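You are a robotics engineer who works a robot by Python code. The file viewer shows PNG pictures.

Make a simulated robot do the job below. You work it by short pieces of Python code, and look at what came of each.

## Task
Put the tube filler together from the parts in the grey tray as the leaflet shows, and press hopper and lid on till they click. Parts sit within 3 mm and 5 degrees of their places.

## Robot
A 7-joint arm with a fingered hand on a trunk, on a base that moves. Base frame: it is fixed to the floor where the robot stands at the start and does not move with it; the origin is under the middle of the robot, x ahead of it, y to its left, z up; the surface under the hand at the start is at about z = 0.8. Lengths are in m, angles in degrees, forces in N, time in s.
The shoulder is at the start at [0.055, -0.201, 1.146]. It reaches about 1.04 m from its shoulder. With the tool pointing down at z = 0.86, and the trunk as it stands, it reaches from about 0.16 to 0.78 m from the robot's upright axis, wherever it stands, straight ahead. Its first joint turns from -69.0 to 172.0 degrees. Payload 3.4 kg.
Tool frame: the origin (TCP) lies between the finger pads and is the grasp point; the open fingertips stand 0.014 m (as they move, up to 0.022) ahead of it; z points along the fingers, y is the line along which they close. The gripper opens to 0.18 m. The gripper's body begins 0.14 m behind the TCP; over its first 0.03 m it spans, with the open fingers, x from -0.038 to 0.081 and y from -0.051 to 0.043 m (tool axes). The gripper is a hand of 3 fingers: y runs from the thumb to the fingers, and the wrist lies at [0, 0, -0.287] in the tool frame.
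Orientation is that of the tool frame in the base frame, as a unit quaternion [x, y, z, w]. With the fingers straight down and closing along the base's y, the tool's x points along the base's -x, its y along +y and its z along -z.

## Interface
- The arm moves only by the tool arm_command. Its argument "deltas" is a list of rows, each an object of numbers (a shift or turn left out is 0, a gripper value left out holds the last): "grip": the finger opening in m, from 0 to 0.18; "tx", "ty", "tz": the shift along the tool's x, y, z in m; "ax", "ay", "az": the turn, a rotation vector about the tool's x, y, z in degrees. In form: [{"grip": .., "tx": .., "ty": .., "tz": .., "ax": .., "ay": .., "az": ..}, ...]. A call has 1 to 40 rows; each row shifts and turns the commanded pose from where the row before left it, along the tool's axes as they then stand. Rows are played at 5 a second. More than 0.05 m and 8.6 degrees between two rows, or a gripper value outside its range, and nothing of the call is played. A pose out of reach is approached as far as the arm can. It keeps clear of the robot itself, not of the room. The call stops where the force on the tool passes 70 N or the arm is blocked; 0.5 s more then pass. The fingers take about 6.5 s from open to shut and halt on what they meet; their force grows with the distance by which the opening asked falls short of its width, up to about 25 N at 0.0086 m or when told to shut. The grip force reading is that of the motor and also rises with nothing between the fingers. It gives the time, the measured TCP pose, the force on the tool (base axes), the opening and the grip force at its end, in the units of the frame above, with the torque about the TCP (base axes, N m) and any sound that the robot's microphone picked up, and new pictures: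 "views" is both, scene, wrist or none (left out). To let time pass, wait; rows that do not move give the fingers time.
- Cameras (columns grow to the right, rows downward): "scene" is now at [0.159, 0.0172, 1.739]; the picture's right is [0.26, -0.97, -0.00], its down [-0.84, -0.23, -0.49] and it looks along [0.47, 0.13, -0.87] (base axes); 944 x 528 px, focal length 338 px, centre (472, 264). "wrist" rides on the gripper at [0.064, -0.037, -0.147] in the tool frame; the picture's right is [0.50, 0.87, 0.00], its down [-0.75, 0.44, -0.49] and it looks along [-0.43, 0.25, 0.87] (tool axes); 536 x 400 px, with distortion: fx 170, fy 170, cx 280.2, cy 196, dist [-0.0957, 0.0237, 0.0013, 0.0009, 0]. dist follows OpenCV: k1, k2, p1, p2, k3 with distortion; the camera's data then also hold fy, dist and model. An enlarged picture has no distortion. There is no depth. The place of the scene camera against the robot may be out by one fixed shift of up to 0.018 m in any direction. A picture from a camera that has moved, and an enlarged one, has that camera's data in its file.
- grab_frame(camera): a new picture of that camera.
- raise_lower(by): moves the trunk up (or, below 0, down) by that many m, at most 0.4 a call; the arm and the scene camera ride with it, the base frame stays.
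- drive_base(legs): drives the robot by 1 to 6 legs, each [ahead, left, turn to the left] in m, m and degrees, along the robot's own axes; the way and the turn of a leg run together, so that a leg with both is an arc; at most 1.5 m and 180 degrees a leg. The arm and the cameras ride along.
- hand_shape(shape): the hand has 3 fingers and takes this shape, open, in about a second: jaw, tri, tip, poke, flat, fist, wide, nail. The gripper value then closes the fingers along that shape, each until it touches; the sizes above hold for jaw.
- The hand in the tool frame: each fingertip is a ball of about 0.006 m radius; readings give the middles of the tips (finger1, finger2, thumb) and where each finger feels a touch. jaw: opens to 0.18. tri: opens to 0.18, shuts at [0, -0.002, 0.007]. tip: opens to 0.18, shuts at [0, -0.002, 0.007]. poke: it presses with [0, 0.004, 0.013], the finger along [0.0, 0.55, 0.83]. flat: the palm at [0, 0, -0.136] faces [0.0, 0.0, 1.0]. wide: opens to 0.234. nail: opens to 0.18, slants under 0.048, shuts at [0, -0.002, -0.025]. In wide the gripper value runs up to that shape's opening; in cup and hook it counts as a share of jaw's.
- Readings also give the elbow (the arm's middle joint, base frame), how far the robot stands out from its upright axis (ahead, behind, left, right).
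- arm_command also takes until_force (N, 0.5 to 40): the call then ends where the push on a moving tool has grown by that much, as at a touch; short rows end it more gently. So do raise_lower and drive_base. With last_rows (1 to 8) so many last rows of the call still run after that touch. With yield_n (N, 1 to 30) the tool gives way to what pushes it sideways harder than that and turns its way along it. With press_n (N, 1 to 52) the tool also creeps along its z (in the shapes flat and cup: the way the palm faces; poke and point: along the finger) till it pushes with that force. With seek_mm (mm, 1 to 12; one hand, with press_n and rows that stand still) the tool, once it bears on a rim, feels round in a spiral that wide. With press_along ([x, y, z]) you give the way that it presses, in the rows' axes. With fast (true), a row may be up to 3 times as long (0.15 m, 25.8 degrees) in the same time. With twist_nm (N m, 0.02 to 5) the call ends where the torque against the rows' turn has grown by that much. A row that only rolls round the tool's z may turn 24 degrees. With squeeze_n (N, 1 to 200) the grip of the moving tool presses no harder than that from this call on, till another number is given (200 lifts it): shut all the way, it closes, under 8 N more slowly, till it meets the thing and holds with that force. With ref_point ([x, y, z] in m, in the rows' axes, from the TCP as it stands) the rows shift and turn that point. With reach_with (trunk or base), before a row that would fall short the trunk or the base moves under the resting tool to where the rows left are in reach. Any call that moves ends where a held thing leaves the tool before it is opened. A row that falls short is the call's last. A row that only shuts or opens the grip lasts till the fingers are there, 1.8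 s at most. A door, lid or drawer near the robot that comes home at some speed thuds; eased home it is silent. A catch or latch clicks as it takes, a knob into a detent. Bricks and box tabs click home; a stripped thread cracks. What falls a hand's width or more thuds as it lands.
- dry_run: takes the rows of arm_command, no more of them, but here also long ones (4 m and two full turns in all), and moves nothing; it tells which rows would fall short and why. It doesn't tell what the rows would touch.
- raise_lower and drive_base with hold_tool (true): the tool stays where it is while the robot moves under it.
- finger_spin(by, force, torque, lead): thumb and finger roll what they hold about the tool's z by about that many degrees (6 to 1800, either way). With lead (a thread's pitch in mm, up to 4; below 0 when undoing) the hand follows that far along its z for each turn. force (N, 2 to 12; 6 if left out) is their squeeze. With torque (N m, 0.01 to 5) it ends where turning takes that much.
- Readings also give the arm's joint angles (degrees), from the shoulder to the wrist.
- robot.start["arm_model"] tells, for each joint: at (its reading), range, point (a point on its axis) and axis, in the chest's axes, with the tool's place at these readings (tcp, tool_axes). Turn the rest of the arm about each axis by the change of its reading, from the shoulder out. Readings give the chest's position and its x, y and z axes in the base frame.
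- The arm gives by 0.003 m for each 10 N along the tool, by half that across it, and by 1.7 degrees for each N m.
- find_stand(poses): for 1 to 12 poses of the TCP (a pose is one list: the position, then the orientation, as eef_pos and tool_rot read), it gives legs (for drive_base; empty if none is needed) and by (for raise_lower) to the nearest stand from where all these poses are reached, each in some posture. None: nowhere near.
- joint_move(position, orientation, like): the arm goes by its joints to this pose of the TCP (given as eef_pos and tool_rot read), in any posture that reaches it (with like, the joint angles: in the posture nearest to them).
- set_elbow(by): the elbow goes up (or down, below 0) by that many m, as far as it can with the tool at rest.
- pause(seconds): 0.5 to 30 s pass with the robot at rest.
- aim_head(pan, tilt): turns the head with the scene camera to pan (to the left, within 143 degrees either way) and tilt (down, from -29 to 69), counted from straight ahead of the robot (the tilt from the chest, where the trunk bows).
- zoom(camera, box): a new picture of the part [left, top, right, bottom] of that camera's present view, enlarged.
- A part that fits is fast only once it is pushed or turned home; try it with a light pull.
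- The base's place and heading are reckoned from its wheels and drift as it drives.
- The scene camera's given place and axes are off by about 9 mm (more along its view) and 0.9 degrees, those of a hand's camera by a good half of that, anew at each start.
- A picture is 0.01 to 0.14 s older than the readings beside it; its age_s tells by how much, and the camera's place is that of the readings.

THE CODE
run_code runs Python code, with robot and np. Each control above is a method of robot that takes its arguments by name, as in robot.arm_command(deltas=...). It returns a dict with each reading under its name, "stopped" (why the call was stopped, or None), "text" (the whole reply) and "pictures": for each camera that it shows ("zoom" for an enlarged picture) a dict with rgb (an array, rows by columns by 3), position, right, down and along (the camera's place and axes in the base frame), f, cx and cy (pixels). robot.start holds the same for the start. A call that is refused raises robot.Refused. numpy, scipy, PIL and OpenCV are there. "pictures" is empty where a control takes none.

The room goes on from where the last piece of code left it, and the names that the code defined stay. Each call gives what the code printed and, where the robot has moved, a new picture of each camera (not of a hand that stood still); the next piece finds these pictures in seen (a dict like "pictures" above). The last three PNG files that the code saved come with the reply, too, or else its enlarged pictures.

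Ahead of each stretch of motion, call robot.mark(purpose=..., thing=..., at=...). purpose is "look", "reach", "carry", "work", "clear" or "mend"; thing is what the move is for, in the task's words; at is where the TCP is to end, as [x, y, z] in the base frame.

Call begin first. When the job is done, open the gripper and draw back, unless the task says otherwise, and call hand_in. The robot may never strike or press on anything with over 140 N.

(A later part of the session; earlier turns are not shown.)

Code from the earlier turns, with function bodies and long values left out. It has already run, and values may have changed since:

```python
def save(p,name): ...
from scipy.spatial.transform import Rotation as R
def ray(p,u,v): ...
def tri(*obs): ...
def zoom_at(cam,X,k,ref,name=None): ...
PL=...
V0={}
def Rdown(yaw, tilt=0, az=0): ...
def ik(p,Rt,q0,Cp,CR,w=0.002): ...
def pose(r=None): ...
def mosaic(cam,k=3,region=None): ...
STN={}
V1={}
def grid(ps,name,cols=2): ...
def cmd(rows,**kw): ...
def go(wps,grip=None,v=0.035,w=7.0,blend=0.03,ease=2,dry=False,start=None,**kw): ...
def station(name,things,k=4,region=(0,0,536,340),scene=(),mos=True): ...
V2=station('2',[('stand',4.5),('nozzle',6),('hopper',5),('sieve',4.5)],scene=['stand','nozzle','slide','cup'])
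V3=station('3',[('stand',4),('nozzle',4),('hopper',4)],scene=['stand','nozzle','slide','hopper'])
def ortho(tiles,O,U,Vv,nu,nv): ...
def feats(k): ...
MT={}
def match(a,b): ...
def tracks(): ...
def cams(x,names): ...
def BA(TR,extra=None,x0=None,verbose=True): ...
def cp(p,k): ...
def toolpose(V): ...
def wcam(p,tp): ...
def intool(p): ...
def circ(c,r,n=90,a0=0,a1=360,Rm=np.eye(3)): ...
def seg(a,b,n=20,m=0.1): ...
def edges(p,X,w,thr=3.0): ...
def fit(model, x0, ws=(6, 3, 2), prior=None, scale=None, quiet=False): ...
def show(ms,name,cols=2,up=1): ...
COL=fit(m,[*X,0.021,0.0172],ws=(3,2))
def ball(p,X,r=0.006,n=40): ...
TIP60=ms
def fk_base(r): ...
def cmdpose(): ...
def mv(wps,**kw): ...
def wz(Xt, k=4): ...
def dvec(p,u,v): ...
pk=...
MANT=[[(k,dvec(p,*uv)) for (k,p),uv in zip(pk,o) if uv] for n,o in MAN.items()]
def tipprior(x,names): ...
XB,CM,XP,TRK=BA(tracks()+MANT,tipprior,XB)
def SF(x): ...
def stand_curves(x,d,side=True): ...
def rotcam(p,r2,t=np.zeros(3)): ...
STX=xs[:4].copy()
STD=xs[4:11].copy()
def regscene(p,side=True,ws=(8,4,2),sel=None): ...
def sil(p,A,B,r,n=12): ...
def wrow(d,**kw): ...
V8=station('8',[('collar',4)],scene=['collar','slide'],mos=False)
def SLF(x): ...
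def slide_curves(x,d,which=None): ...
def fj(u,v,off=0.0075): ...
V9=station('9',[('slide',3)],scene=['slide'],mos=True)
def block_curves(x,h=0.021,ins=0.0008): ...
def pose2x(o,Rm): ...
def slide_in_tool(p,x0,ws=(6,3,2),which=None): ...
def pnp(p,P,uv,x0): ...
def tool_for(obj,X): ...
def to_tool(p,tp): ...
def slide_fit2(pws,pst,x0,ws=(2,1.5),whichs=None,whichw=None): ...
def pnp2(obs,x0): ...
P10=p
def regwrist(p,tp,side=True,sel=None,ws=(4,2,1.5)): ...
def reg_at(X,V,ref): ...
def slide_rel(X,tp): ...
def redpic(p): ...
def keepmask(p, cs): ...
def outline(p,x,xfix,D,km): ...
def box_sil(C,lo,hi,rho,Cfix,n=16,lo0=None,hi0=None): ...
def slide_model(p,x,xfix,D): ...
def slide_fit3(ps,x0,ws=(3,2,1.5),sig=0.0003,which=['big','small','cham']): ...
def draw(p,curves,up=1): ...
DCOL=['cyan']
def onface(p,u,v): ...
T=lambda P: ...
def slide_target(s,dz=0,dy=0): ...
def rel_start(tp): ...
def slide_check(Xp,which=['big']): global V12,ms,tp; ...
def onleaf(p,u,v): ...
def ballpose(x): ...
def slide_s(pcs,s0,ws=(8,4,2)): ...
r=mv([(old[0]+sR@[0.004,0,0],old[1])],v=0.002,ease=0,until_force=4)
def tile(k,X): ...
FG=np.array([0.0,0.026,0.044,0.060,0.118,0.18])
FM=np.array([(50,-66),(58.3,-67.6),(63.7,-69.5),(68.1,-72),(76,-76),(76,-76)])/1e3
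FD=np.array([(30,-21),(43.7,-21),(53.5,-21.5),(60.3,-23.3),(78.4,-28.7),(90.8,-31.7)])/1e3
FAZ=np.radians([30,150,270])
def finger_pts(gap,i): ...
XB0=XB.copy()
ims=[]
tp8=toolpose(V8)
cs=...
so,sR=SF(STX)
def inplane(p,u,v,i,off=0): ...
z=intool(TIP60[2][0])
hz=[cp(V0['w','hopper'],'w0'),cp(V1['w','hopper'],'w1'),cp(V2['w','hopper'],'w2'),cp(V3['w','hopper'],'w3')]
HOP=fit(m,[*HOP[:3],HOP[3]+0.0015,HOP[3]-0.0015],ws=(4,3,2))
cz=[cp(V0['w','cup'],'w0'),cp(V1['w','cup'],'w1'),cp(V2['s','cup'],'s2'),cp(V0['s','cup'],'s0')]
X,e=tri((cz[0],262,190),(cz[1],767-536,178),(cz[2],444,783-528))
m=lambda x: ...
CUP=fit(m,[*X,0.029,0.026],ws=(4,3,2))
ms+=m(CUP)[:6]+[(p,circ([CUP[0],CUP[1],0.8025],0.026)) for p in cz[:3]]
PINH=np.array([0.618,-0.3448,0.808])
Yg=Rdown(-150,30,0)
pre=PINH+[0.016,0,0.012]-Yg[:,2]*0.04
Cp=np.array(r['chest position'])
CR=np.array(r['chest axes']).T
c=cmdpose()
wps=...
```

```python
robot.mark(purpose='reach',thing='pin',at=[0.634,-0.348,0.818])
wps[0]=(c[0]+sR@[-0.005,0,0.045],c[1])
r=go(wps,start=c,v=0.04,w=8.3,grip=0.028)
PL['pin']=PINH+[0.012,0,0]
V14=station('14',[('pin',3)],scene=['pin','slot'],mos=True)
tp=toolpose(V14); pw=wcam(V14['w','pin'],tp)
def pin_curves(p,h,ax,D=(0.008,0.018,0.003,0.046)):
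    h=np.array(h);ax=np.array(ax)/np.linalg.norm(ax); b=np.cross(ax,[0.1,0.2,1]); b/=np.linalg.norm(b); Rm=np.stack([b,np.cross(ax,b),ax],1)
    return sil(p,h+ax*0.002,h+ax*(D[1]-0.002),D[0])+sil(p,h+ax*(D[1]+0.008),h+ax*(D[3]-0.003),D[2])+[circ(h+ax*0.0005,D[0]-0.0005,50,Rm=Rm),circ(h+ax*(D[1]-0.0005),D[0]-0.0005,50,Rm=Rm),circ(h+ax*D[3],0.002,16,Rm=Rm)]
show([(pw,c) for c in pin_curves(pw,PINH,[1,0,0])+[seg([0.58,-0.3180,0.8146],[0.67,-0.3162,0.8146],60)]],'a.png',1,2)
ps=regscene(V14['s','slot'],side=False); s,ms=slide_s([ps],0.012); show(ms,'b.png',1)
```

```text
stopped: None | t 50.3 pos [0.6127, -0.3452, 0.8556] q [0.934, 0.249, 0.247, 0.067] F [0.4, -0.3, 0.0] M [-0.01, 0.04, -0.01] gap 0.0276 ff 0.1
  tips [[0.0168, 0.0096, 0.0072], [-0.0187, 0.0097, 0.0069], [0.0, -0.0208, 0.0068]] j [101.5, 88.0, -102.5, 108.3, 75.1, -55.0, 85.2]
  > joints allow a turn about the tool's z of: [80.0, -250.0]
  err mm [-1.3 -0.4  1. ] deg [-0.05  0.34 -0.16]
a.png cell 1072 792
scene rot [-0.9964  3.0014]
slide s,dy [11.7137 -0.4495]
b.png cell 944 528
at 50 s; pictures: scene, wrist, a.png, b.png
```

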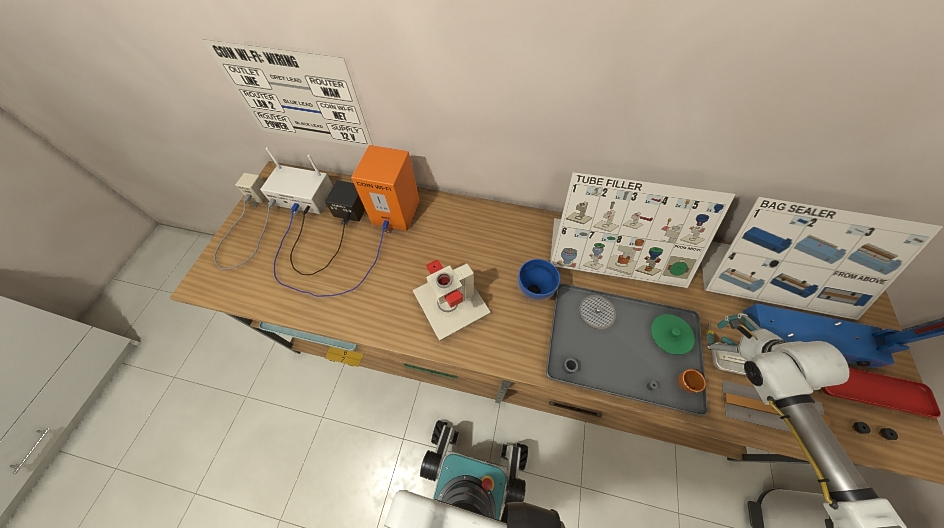

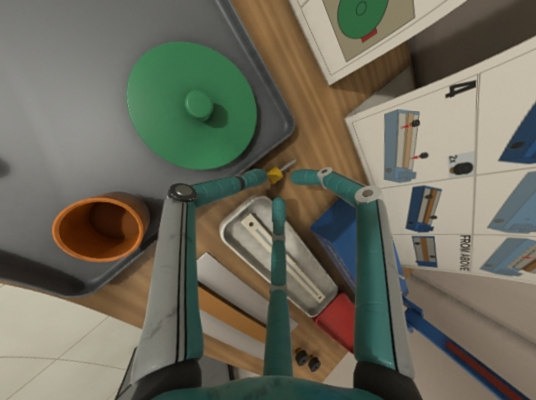

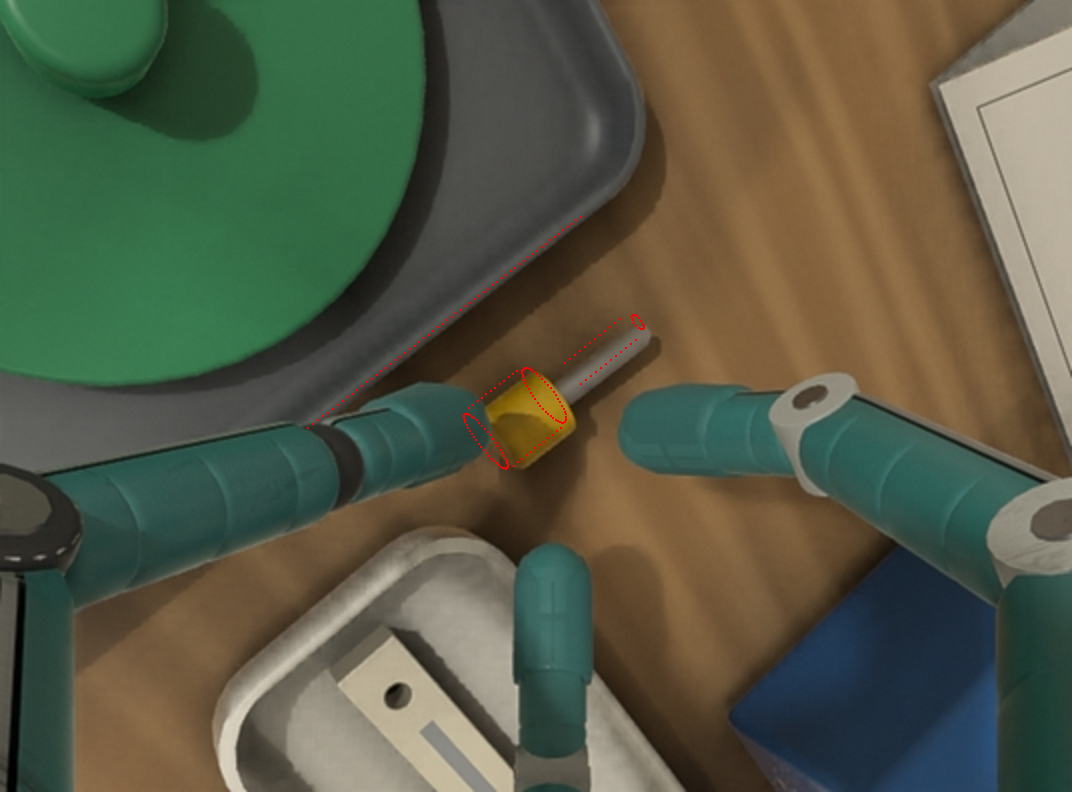

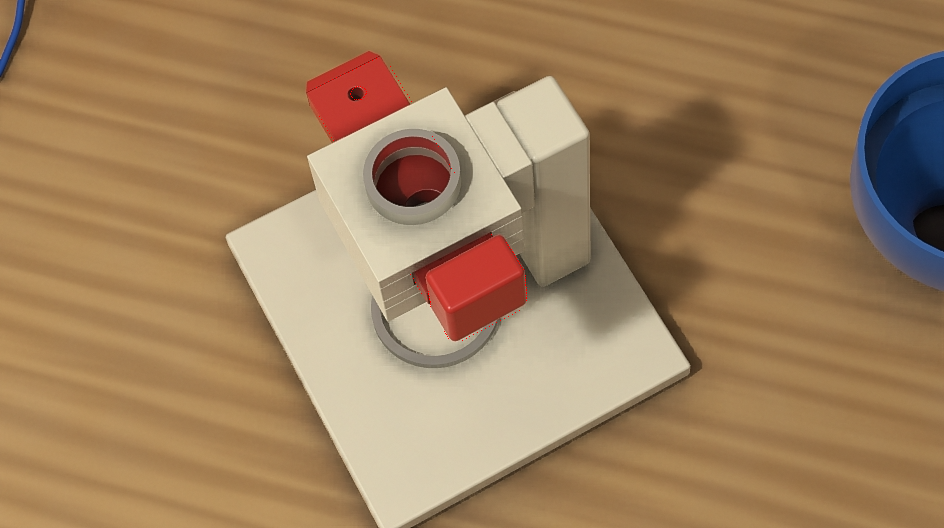

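```python
STN['s14']=dict(cam='scene',tiles=mosaic('scene',5,(400,165,800,420)),pose=pose())
for n in ('lid','cup','sieve','hopper'): V14['s',n]=zoom_at('scene',np.array(PL[n]),6,V14['s'])
for k in ('w9','w14','s14'): feats(k)
for a in ['w0','w1','w2','w3','s2','s3','s14']:
    for b in ('w9','w14'): match(a,b)
match('w9','w14')
for a in ['w0','w1','w2','w3','w6','s0']: match(a,'s14')
print({k:len(v) for k,v in MT.items() if 'w9' in k or 'w14' in k})
def prior2(x,names):
    cm=cams(x,names); out=[]
    for k in ('s2','s3'): out+=list((cm[k][0]-cm['s1'][0])/0.0006)+list(R.from_matrix(cm[k][1]@cm['s1'][1].T).as_rotvec()/0.0008)
    return out+[(x[2]+0.001)/0.001]
XBo=XB.copy();CMo=dict(CM)
XB,CM,XP,TRK=BA(tracks()+MANT,prior2,XB)
```

```text
{('w0', 'w9'): 34, ('w0', 'w14'): 10, ('w1', 'w9'): 4, ('w1', 'w14'): 4, ('w2', 'w9'): 35, ('w2', 'w14'): 0, ('w3', 'w9'): 4, ('w3', 'w14'): 0, ('s2', 'w9'): 1, ('s2', 'w14'): 8, ('s3', 'w9'): 2, ('s3', 'w14'): 3, ('s14', 'w9'): 52, ('s14', 'w14'): 21, ('w9', 'w14'): 0}
tracks 1343 rms 0.00043086734644015774 {'w0': 619, 's0': 530, 'w1': 467, 's1': 399, 'w2': 287, 's2': 402, 'w3': 37, 's3': 282, 'w6': 44, 'w9': 88, 'w14': 32, 's14': 380}
wrist t [ 5.2842 -2.5317 -1.1192] [0.4081 0.4034 0.8993] r [-0.7909  0.1404 -0.3046] [0.0608 0.0667 0.0718]
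scene t [ 7.9294 -0.9428 12.6491] [0.9708 0.927  1.1714] r [-0.1123 -0.1072 -0.0014]
base0 [0.0006 0.005  0.002 ]
  w0 [-0.1  0.5  0.4] [-0.04 -0.04 -0.04]
  s0 [ 0.1 -0.4 -0.1] [ 0.    0.01 -0.05]
  w1 [-0.  -0.4 -0.1] [ 0.06 -0.05 -0.04]
  s1 [0.1 0.1 0.1] [0.01 0.01 0.04]
  w2 [ 0.4  0.4 -0.3] [ 0.03 -0.04 -0.05]
  s2 [-0.2  0.   0.1] [ 0.   -0.01  0.01]
  w3 [-0.2 -0.3  0.1] [ 0.07 -0.01  0.03]
  s3 [ 0.1  0.4 -0.3] [-0.02 -0.   -0.01]
  w6 [-0.1 -0.2  0.2] [-0.13  0.05 -0.01]
  w9 [ 0.2 -0.1 -0.2] [-0.05  0.01  0.07]
  w14 [-0.1  0.1 -0.1] [-0.01  0.04  0.06]
  s14 [-0.  -0.1  0.2] [ 0.01 -0.    0.  ]
at 50 s; pictures: 428_zoom.png, 429_zoom.png, 430_zoom.png
```

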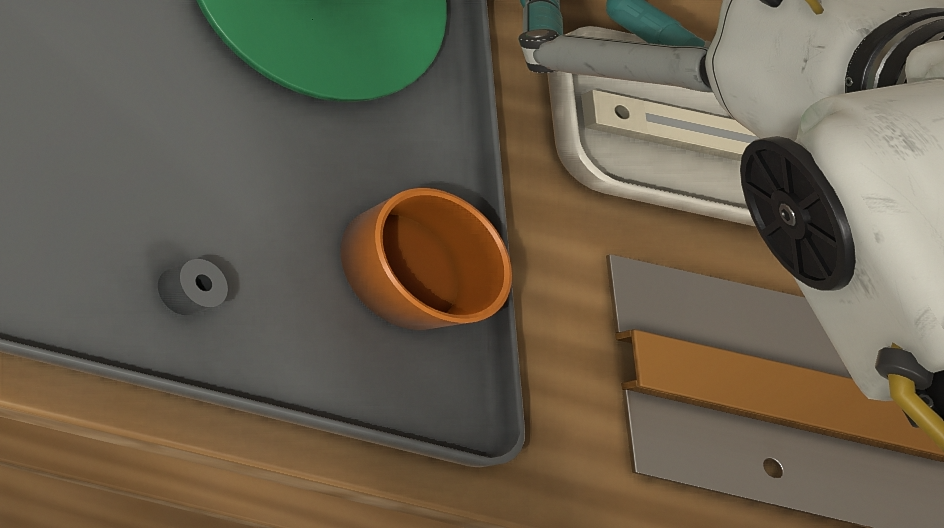

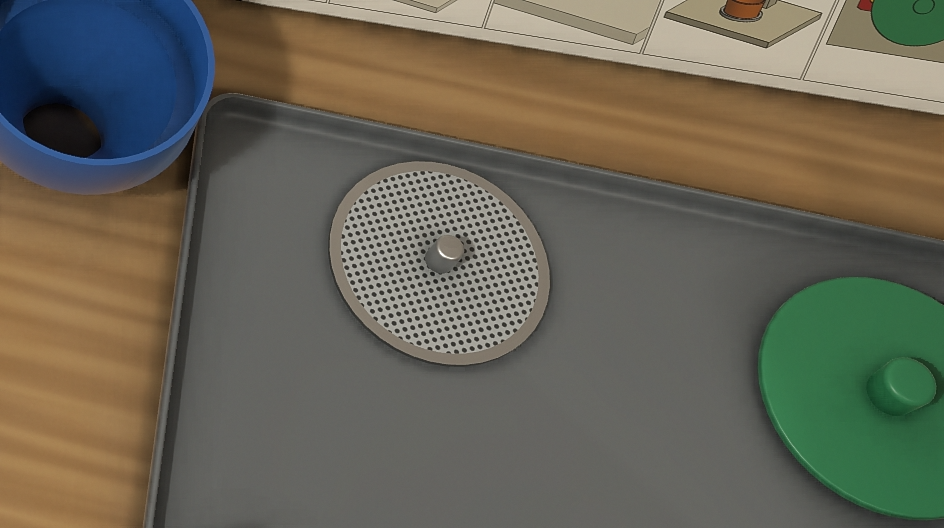

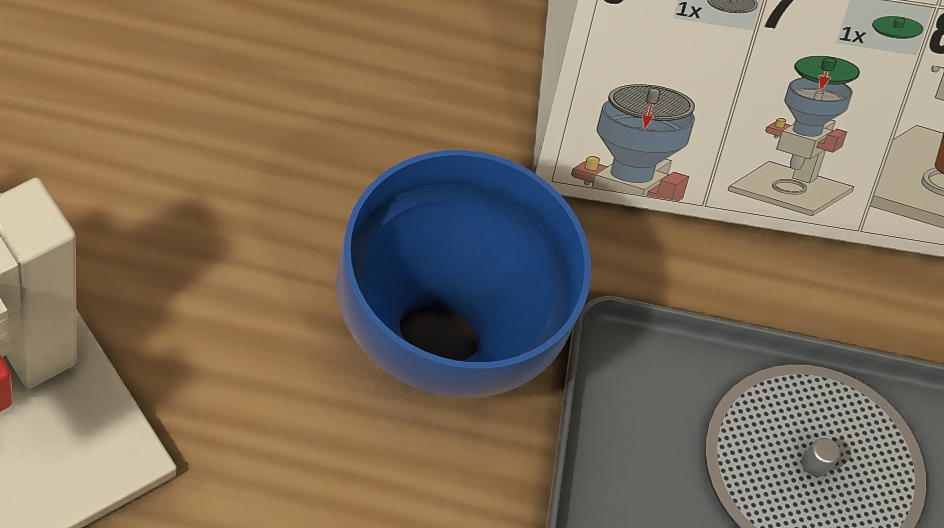

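```python
pics=[cp(p,k) for k,p in pk]
for p in pics: edges(p,circ(COL[:3],0.02),2)
m=lambda x:[(q,c) for i,p in enumerate(pics) for q in [rotcam(p,x[4+2*i:6+2*i])] for c in stand_curves(x[:4],STD,side=False)]
xs=fit(m,np.r_[STX,np.zeros(12)],ws=(3,2,1.5),prior=lambda x:x[4:]/0.0003,quiet=True); print(STX,xs[:4]); STX=xs[:4].copy(); so,sR=SF(STX)
pw=cp(V14['w','pin'],'w14'); pw6=cp(zoom_at('wrist',PINH+[0.02,0,0],6,V14['w']),'w14')
pn=[cp(V0['w','pin'],'w0'),cp(V1['w','pin'],'w1'),cp(V14['s','pin'],'s14'),pw6]
for p in pn: edges(p,circ(PINH,0.02),2)
def pin_outline(p,h,ax,D,hfix=None):
    # silhouette of the pin only
    h=np.array(h,float);ax=np.array(ax,float)/np.linalg.norm(ax); v=p['position']-h; front=(v@ax>0) if hfix is None else hfix
    v=v-ax*(v@ax); v/=np.linalg.norm(v); Rm=np.stack([v,np.cross(ax,v),ax],1); a,b=((-65,65),(115,245)) if front else ((115,245),(-65,65))
    return sil(p,h+ax*0.002,h+ax*(D[1]-0.002),D[0])+sil(p,h+ax*(D[1]+0.008),h+ax*(D[3]-0.004),D[2])+[circ(h+ax*0.0003,D[0]-0.0008,14,*a,Rm=Rm),circ(h+ax*(D[1]-0.0003),D[0]-0.0008,14,*b,Rm=Rm),circ(h+ax*D[3],0.0018,6,*b,Rm=Rm)]
m=lambda x:[(z,c) for i,p in enumerate(pn) for z in [rotcam(p,x[9+2*i:11+2*i])] for c in pin_outline(z,x[:3],[1,x[3],x[4]],x[5:9],False)]
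xs=fit(m,np.r_[0.6185,-0.346,0.808,0,0,0.008,0.018,0.003,0.046,np.zeros(8)],ws=(6,4,2,1.5),scale=[.001]*3+[.01]*2+[.001]*12,prior=lambda x:x[9:]/0.0003,quiet=True); print(xs)
PINX=xs[:5].copy(); PIND=xs[5:9].copy()
show([z for z in m(xs) if z[0]['rgb'] is pw6['rgb']],'a.png',1,2)
O2=np.array([0.69,-0.28,0.815])
grid([ortho([z],O2,np.array([0,-0.0002,0]),np.array([-0.0002,0,0]),600,700) for z in (pn[1],pn[2],pw)],'b.png',3)
```

```text
[0.5247 0.4028 0.9661 0.7823] [0.5251 0.4025 0.9662 0.7837]
[ 0.6203 -0.3463  0.807  -0.0025  0.0288  0.008   0.0167  0.003   0.0438  0.0001 -0.0001 -0.0001 -0.0001  0.0001  0.0001  0.     -0.0001]
a.png cell 1072 792
b.png cell 600 700
at 50 s; pictures: a.png, b.png
```

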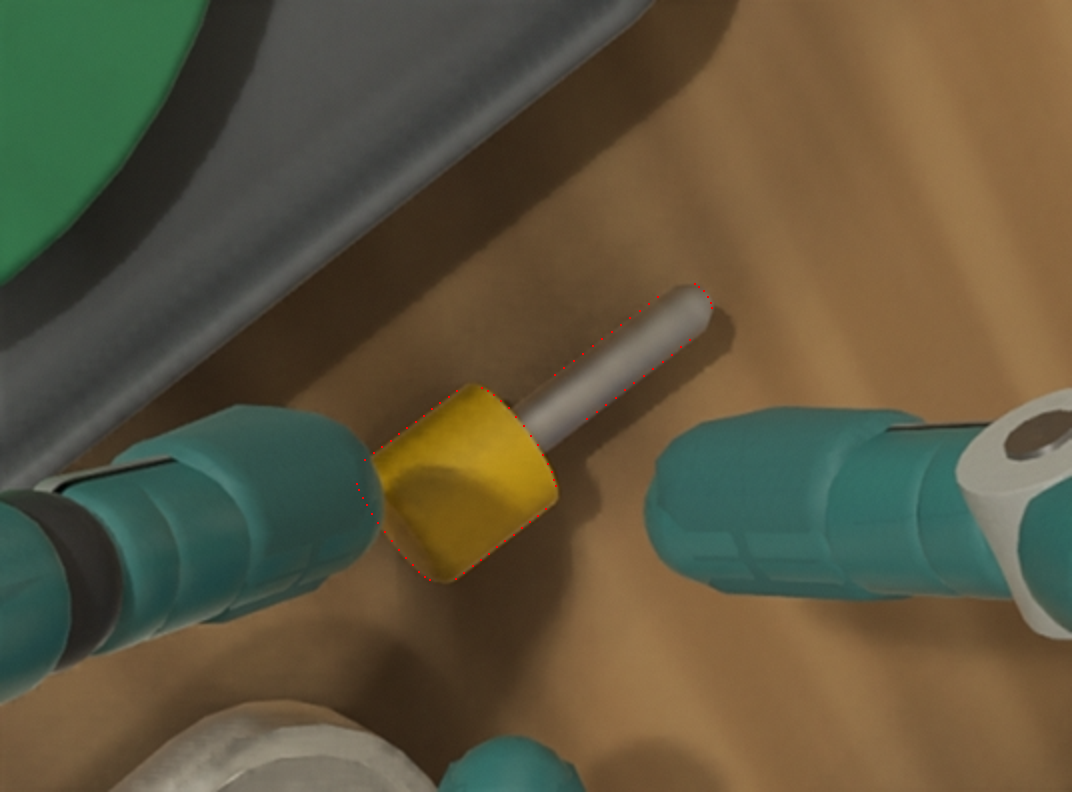

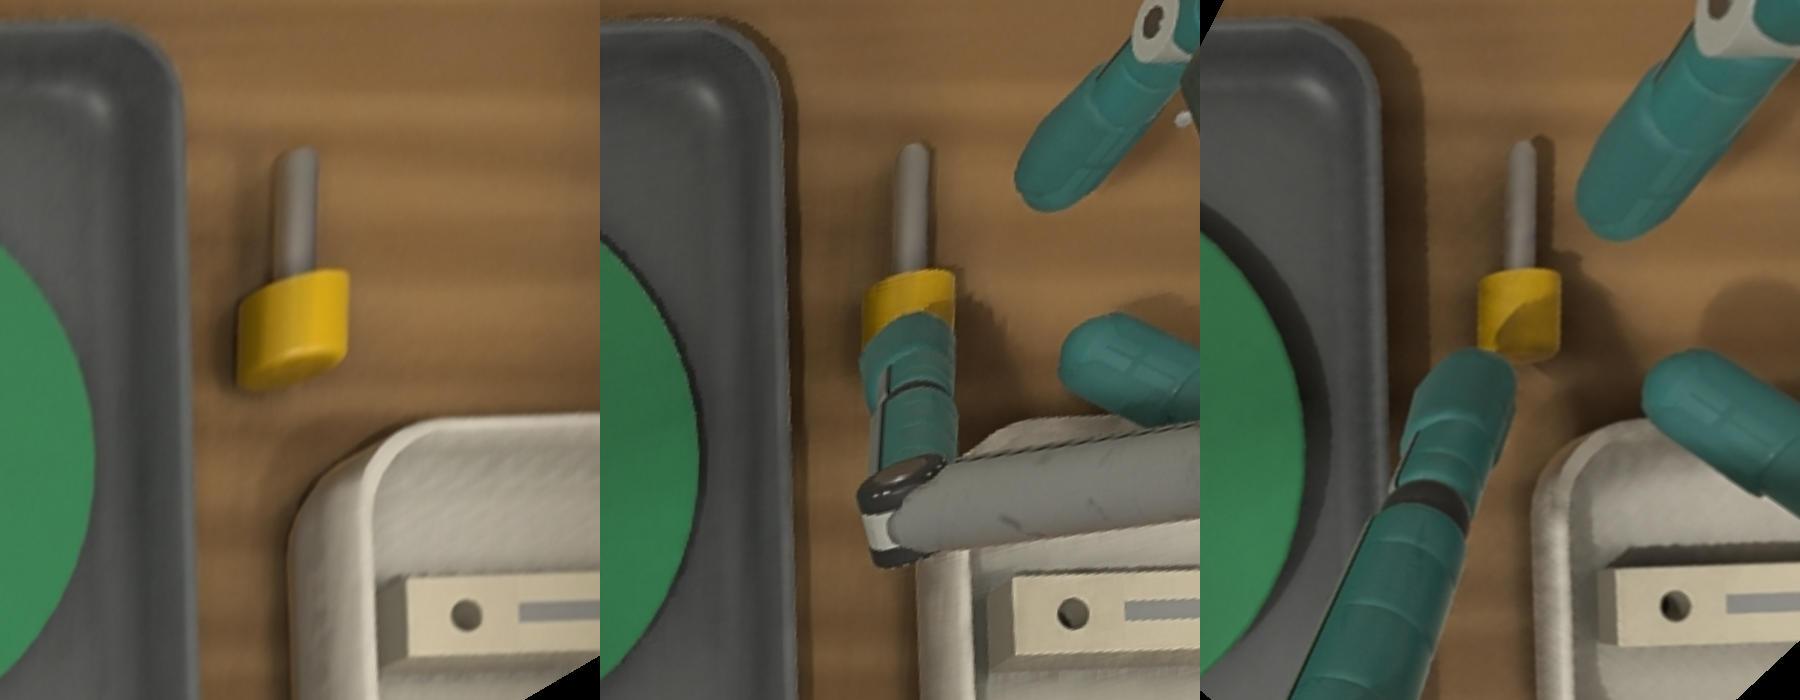

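```python
FG=np.array([0.0,0.026,0.044,0.060,0.118,0.18])
FM=np.array([(50,-69),(58.3,-70.6),(63.7,-72.5),(68.1,-75),(76,-79),(76,-79)])/1e3
FD=np.array([(30,-24),(43,-24),(52.8,-24.3),(60.3,-26),(78.4,-31.7),(90.8,-34.7)])/1e3
TM=np.array([(54,-71),(61,-72.5),(66.5,-74.8),(70.5,-77),(78,-81),(78,-81)])/1e3
TD=np.array([(20,-23),(33.5,-23),(43.2,-23.1),(49.5,-25),(73,-26),(92,-27)])/1e3
def hand_spheres(gap,body=True):
    out=[]; gaps=np.broadcast_to(gap,3)
    for i in range(3):
        g=gaps[i]; e=np.array([np.cos(FAZ[i]),np.sin(FAZ[i]),0]); ip=lambda A:np.array([np.interp(g,FG,A[:,k]) for k in (0,1)])
        b=np.array([g/2+0.0063,0.007]); d=ip(TD if i==2 else FD); mm=ip(TM if i==2 else FM); u=(d-b)/np.linalg.norm(d-b); bk=np.array([-u[1],u[0]])
        L=[(b,.006),(b+u*.0035+bk*.001,.007),(b+u*.007+bk*.0017,.0077),(b+u*.012+bk*.0015,.0077),(b+u*.018+bk*.0012,.0077),(b+u*.025,.007),(b+u*.031,.007)]
        L+=[(d+(mm-d)*t,.0075+.002*t) for t in np.linspace(0,1,8)]+[(mm+(np.array([.03,-.15])-mm)*t,.0105) for t in np.linspace(0,1,10)]
        out+=[(*(e*a[0]+[0,0,a[1]]),rr,i) for a,rr in L]
    if body:
        out+=[(0.033*np.cos(a),0.033*np.sin(a),z,0.012,3) for a in np.linspace(0,6.28,18) for z in (-0.148,-0.165,-0.18,-0.2)]
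        out+=[(0.068,-0.039,-0.16,0.022,4),(0,0,-0.24,0.05,3),(0,0,-0.287,0.07,3)]
    return np.array(out)
def dseg(P,a,b):
    a=np.array(a);b=np.array(b); t=np.clip((P-a)@(b-a)/((b-a)@(b-a)),0,1); return np.linalg.norm(P-a-t[:,None]*(b-a),axis=1)
def pin_env(P):
    return dict(table=P[:,2]-0.799,grey=dseg(P,[0.40,-0.3213,0.8135],[0.68,-0.3143,0.8135])-0.0015,white=np.minimum(np.minimum(dseg(P,[0.6055,-0.364,0.8135],[0.6075,-0.55,0.8135]),dseg(P,[0.596,-0.3545,0.8135],[0.53,-0.356,0.8135])),dseg(P,[0.606,-0.361,0.8135],[0.599,-0.354,0.8135]))-0.0015)
def pinch_pose(Rm,af,dy,h,gap):
    rr=gap/2+0.0063; mid=np.array([-0.866*rr/2,(0.5*rr-rr)/2,0.007])
    return np.array([0.620+af,-0.3463+dy,0.799+h])-Rm@mid,Rm
def clear(tp,gap,env):
    S=hand_spheres(gap); P=tp[0]+S[:,:3]@tp[1].T
    return {k:(round(float((v-S[:,3]).min()*1e3),1),int(S[np.argmin(v-S[:,3]),4])) for k,v in env(P).items()}
for al in (25,30,35,40):
  for af,dy,h in ((0.009,-0.001,0.0095),(0.011,-0.002,0.0095),(0.011,-0.003,0.011)):
    T_=pinch_pose(Rdown(-150,al,0),af,dy,h,0.0200)
    print(al,af,dy,h,'open',clear(T_,0.027,pin_env),'shut',clear(T_,0.020,pin_env))
```

```text
25 0.009 -0.001 0.0095 open {'table': (2.8, 1), 'grey': (-0.2, 2), 'white': (2.2, 1)} shut {'table': (3.5, 1), 'grey': (3.0, 2), 'white': (4.0, 1)}
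25 0.011 -0.002 0.0095 open {'table': (2.8, 1), 'grey': (0.8, 2), 'white': (3.9, 1)} shut {'table': (3.5, 1), 'grey': (3.9, 2), 'white': (5.6, 1)}
25 0.011 -0.003 0.011 open {'table': (4.3, 1), 'grey': (2.2, 2), 'white': (4.6, 1)} shut {'table': (5.0, 1), 'grey': (5.4, 2), 'white': (6.4, 1)}
30 0.009 -0.001 0.0095 open {'table': (2.6, 1), 'grey': (-0.6, 2), 'white': (0.7, 1)} shut {'table': (3.5, 1), 'grey': (2.5, 2), 'white': (2.4, 1)}
30 0.011 -0.002 0.0095 open {'table': (2.6, 1), 'grey': (0.3, 2), 'white': (2.0, 1)} shut {'table': (3.5, 1), 'grey': (3.4, 2), 'white': (3.7, 1)}
30 0.011 -0.003 0.011 open {'table': (4.1, 1), 'grey': (1.9, 2), 'white': (3.1, 1)} shut {'table': (5.0, 1), 'grey': (5.0, 2), 'white': (4.8, 1)}
35 0.009 -0.001 0.0095 open {'table': (2.4, 1), 'grey': (-1.3, 2), 'white': (-1.2, 1)} shut {'table': (3.4, 1), 'grey': (1.9, 2), 'white': (0.5, 1)}
35 0.011 -0.002 0.0095 open {'table': (2.4, 1), 'grey': (-0.4, 2), 'white': (0.1, 1)} shut {'table': (3.4, 1), 'grey': (2.9, 2), 'white': (1.9, 1)}
35 0.011 -0.003 0.011 open {'table': (3.9, 1), 'grey': (1.3, 2), 'white': (1.2, 1)} shut {'table': (4.9, 1), 'grey': (4.5, 2), 'white': (2.9, 1)}
40 0.009 -0.001 0.0095 open {'table': (2.1, 1), 'grey': (-1.9, 2), 'white': (-3.1, 1)} shut {'table': (3.2, 1), 'grey': (1.4, 2), 'white': (-1.3, 1)}
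40 0.011 -0.002 0.0095 open {'table': (2.1, 1), 'grey': (-1.0, 2), 'white': (-1.8, 1)} shut {'table': (3.2, 1), 'grey': (2.4, 2), 'white': (-0.4, 1)}
40 0.011 -0.003 0.011 open {'table': (3.6, 1), 'grey': (0.6, 2), 'white': (-0.6, 1)} shut {'table': (4.7, 1), 'grey': (3.9, 2), 'white': (1.1, 1)}
at 50 s; pictures: none, as the robot has not moved
```

```python
T_=pinch_pose(Yg,0.0105,-0.0027,0.009,0.020); print(T_[0],clear(T_,0.0276,pin_env))
robot.mark(purpose='reach',thing='pin',at=list(T_[0]))
r=mv([(T_[0]+[-0.002,0,0.016],Yg),T_],v=0.005,blend=0.008,ease=1,until_force=2.5)
V15=station('15',[('pin',5)],scene=['pin'],mos=False)
tp=toolpose(V15); pw=wcam(V15['w','pin'],tp); edges(pw,circ(PINH,0.02),2)
m=lambda x:[(pw,c) for c in pin_outline(pw,[x[0],x[1],0.807],[1,x[2],0.02],PIND,False)]
x=fit(m,[PINX[0],PINX[1],0],ws=(8,4,2),scale=[.001,.001,.01],quiet=True); print(x)
for t in r['fingertips']: print(((tp[0]+tp[1]@t-[x[0],x[1],0.807])*1e3).round(1))
show(m(x)+[(pw,ball(pw,tp[0]+tp[1]@t)) for t in r['fingertips']],'a.png',1,2); save(V15['s','pin'],'b.png')
```

```text
[ 0.6341 -0.349   0.8181] {'table': (2.0, 1), 'grey': (0.3, 2), 'white': (1.1, 1)}
stopped: stopped in row 10: the force on the tool changed by as much as was asked; the commanded pose now lies on the row's line, as far along as the tool got | t 53.2 pos [0.6345, -0.3493, 0.8196] q [0.934, 0.25, 0.247, 0.067] F [-0.1, -1.2, 0.9] M [-0.03, 0.04, 0.03] gap 0.0279 ff 0.1
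  tips [[0.0168, 0.0096, 0.0072], [-0.0166, 0.0101, 0.0071], [0.0, -0.0208, 0.0068]] j [97.7, 84.0, -103.8, 103.0, 74.2, -49.8, 85.2]
  > touch: [-, [-0.0405, 0.0169, -0.0124], -]
  > joints allow a turn about the tool's z of: [80.0, -250.0]
  > stopped in row 10: the force on the tool changed by as much as was asked; the commanded pose now lies on the row's line, as far along as the tool got
  err mm [ 0.4 -0.3  1.5] deg [-0.08  0.35 -0.05]
[ 0.6206 -0.3465 -0.0073]
[34.1 -2.6 16. ]
[  9.1 -19.7   1.9]
[ 8.1 15.3  1.6]
a.png cell 1072 792
at 53 s; pictures: scene, wrist, a.png, b.png
```

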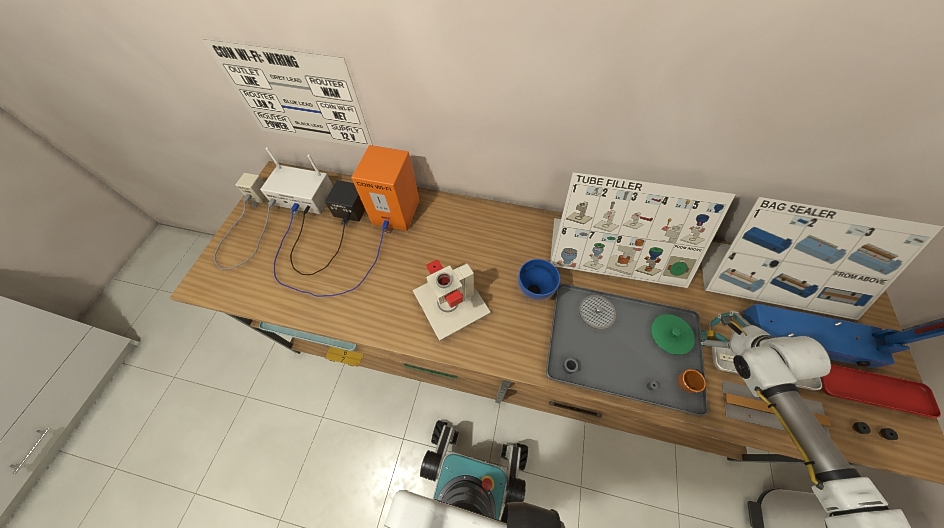

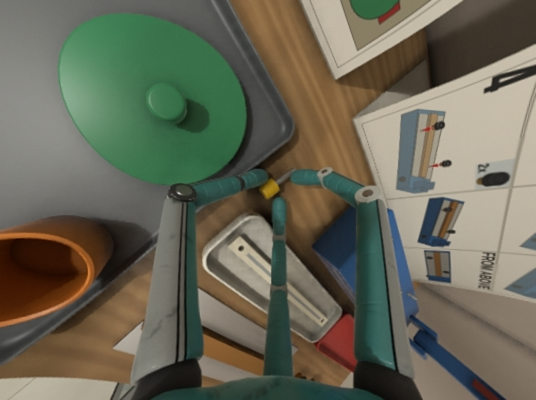

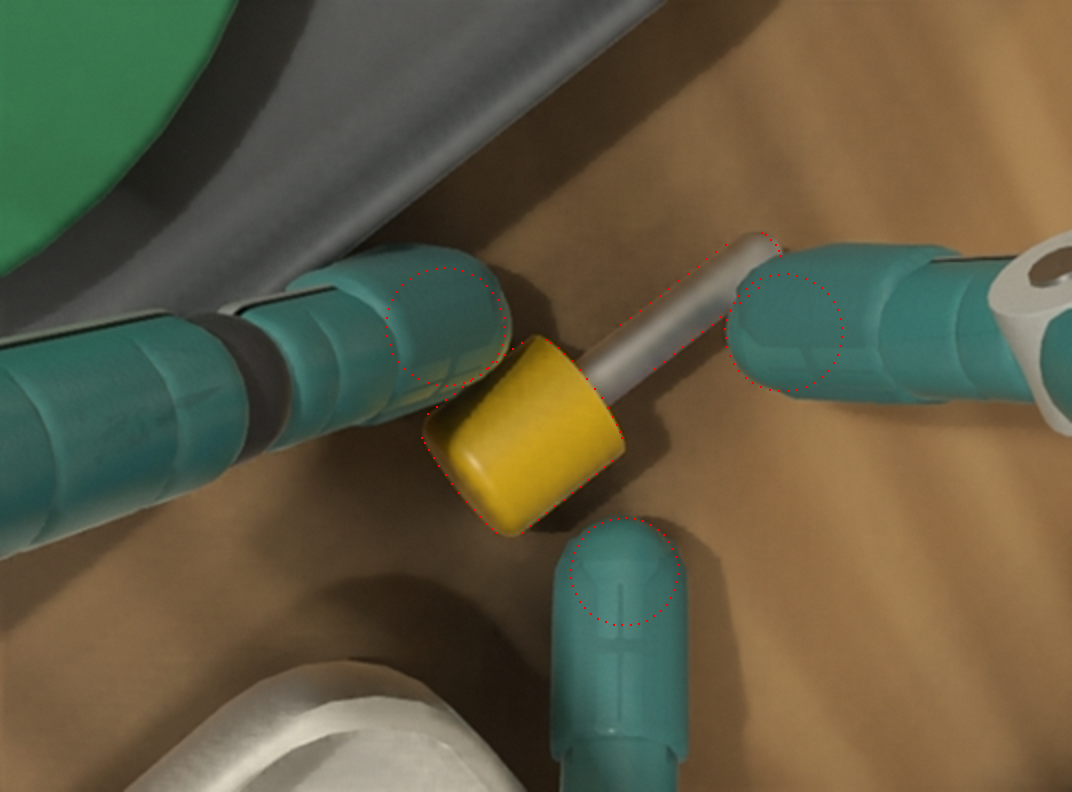

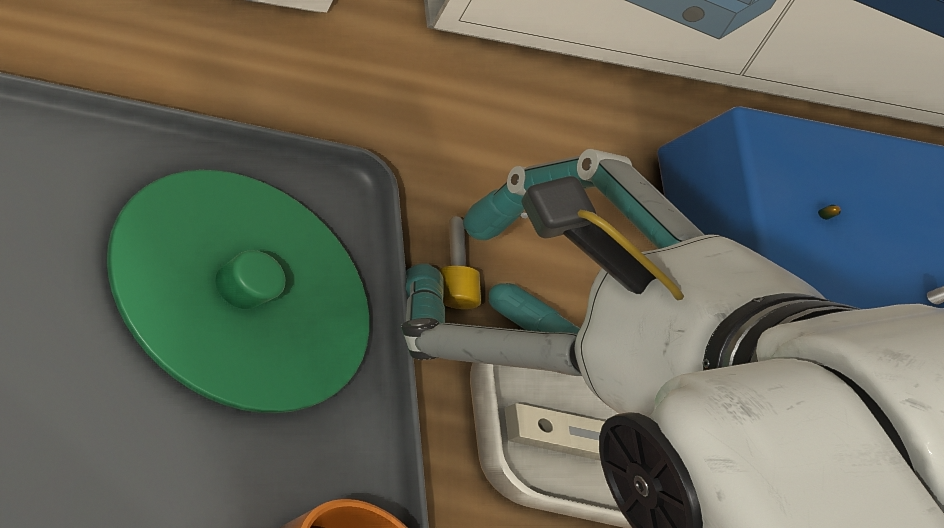

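```python
r=cmd([wrow([0.0004,0.0004,0],grip=0.0225),wrow([0.0002,0.0003,-0.0008]),wrow([0,0,-0.0008]),dict(grip=0.0)],squeeze_n=9)
V16=station('16',[('pin',5)],scene=['pin'],mos=False)
tp=toolpose(V16); pw=wcam(V16['w','pin'],tp)
show([(pw,c) for c in pin_outline(pw,[0.6206,-0.3475,0.807],[1,0,0.02],PIND,False)]+[(pw,ball(pw,tp[0]+tp[1]@t)) for t in r['fingertips']],'a.png',1,2); save(V16['s','pin'],'b.png')
```

```text
stopped: None | t 55.5 pos [0.6332, -0.3486, 0.8168] q [0.934, 0.249, 0.247, 0.067] F [-0.3, 0.1, 0.3] M [0.0, -0.01, -0.02] gap 0.014 ff 9.4
  tips [[0.0052, 0.0036, 0.0058], [-0.0104, 0.0093, 0.0076], [-0.0006, -0.012, 0.0065]] j [97.4, 84.0, -103.9, 103.1, 73.9, -49.4, 85.6]
  > touch: [[0.0034, 0.0029, 0.0084], [-0.0098, 0.0054, 0.0065], [-0.0024, -0.0076, 0.007]]
  > joints allow a turn about the tool's z of: [80.0, -250.0]
a.png cell 1072 792
at 56 s; pictures: scene, wrist, a.png, b.png
```

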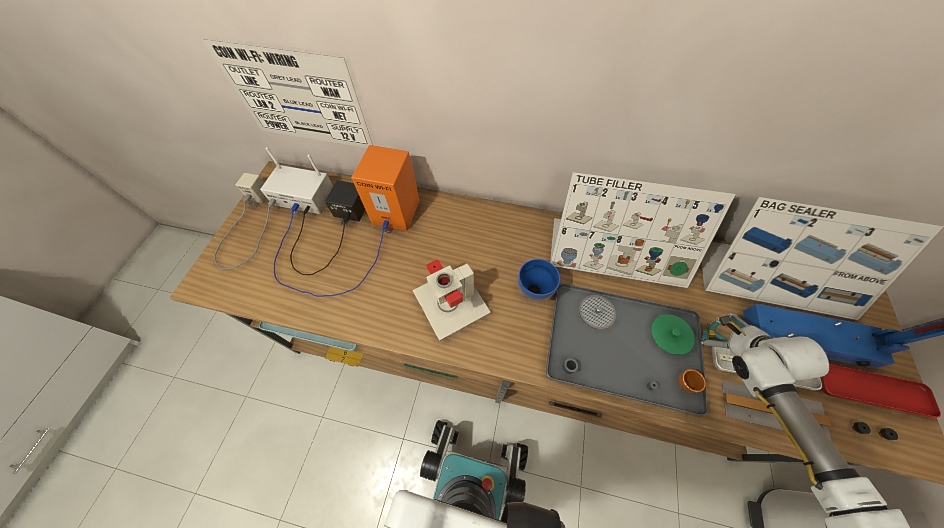

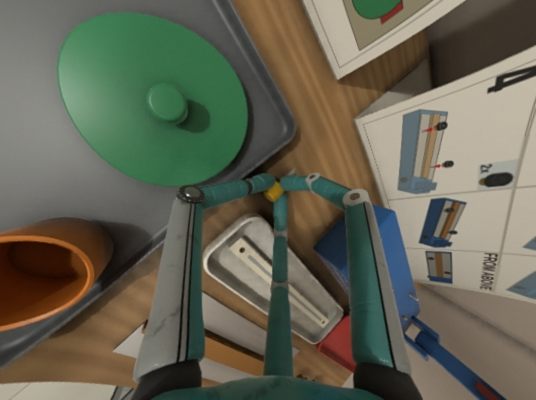

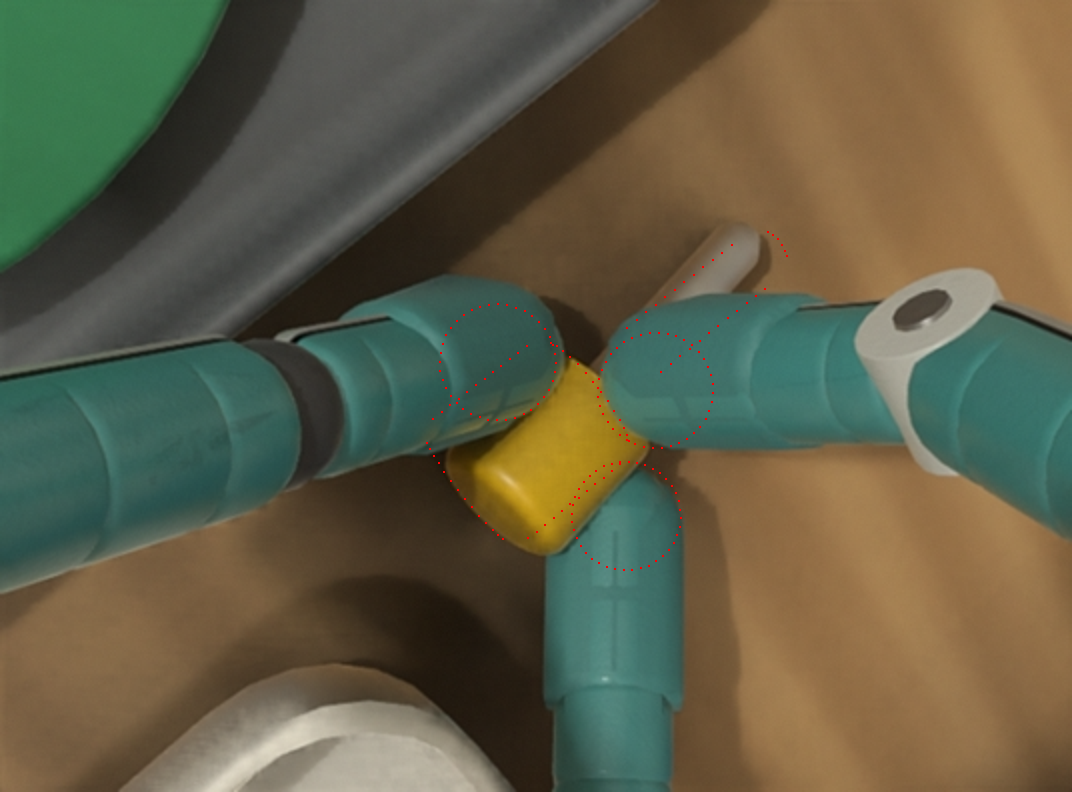

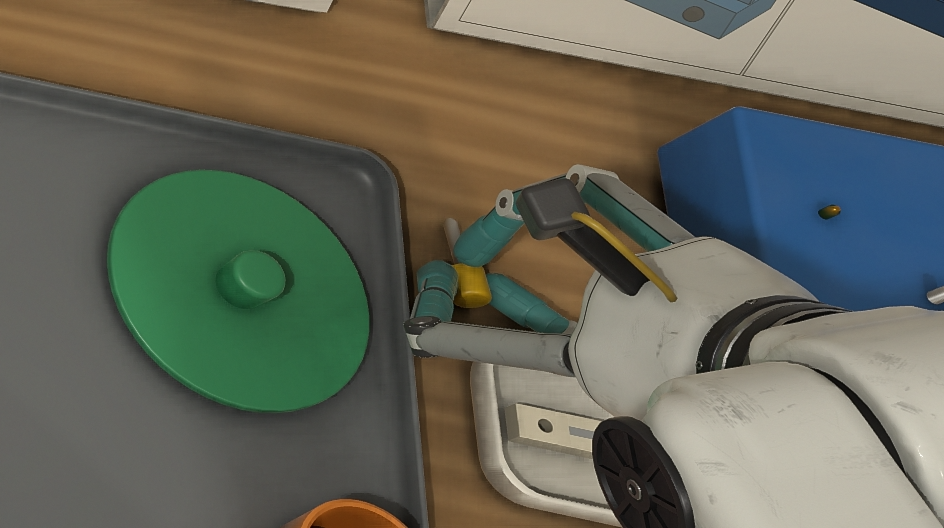

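```python
HOLE=so+sR@[0.0562,-0.0004,-0.019]
robot.mark(purpose='carry',thing='pin',at=list(HOLE+[0,0,0.02]))
r=mv([(pose()[0]+[-0.002,0.002,0.03],Yg)],v=0.009,ease=1)
PL['pin']=pose()[0]+[0.005,0,-0.01]
V17=station('17',[('pin',6)],scene=['pin','slot'],mos=False)
tp=toolpose(V17); pw=intool(V17['w','pin']); ps=to_tool(cp(V17['s','pin'],'s14'),tp)
draw(pw,[],2).save('a.png'); draw(ps,[],4).crop((1400,700,2400,1450)).save('b.png')
```

```text
stopped: None | t 56.9 pos [0.6317, -0.3469, 0.8455] q [0.934, 0.25, 0.248, 0.067] F [-0.9, 0.4, 0.4] M [0.02, 0.05, -0.03] gap 0.0139 ff 9.1
  tips [[0.0048, 0.0039, 0.0053], [-0.0117, 0.008, 0.0066], [-0.0006, -0.012, 0.0065]] j [99.1, 85.0, -101.4, 104.6, 75.3, -53.5, 84.8]
  > touch: [[0.0032, 0.0032, 0.0068], [-0.0102, 0.0041, 0.0079], [-0.0016, -0.0084, 0.0071]]
  > joints allow a turn about the tool's z of: [80.0, -250.0]
  err mm [ 0.5 -0.3 -1.3] deg [-0.05  0.24 -0.04]
at 57 s; pictures: scene, wrist, a.png, b.png
```

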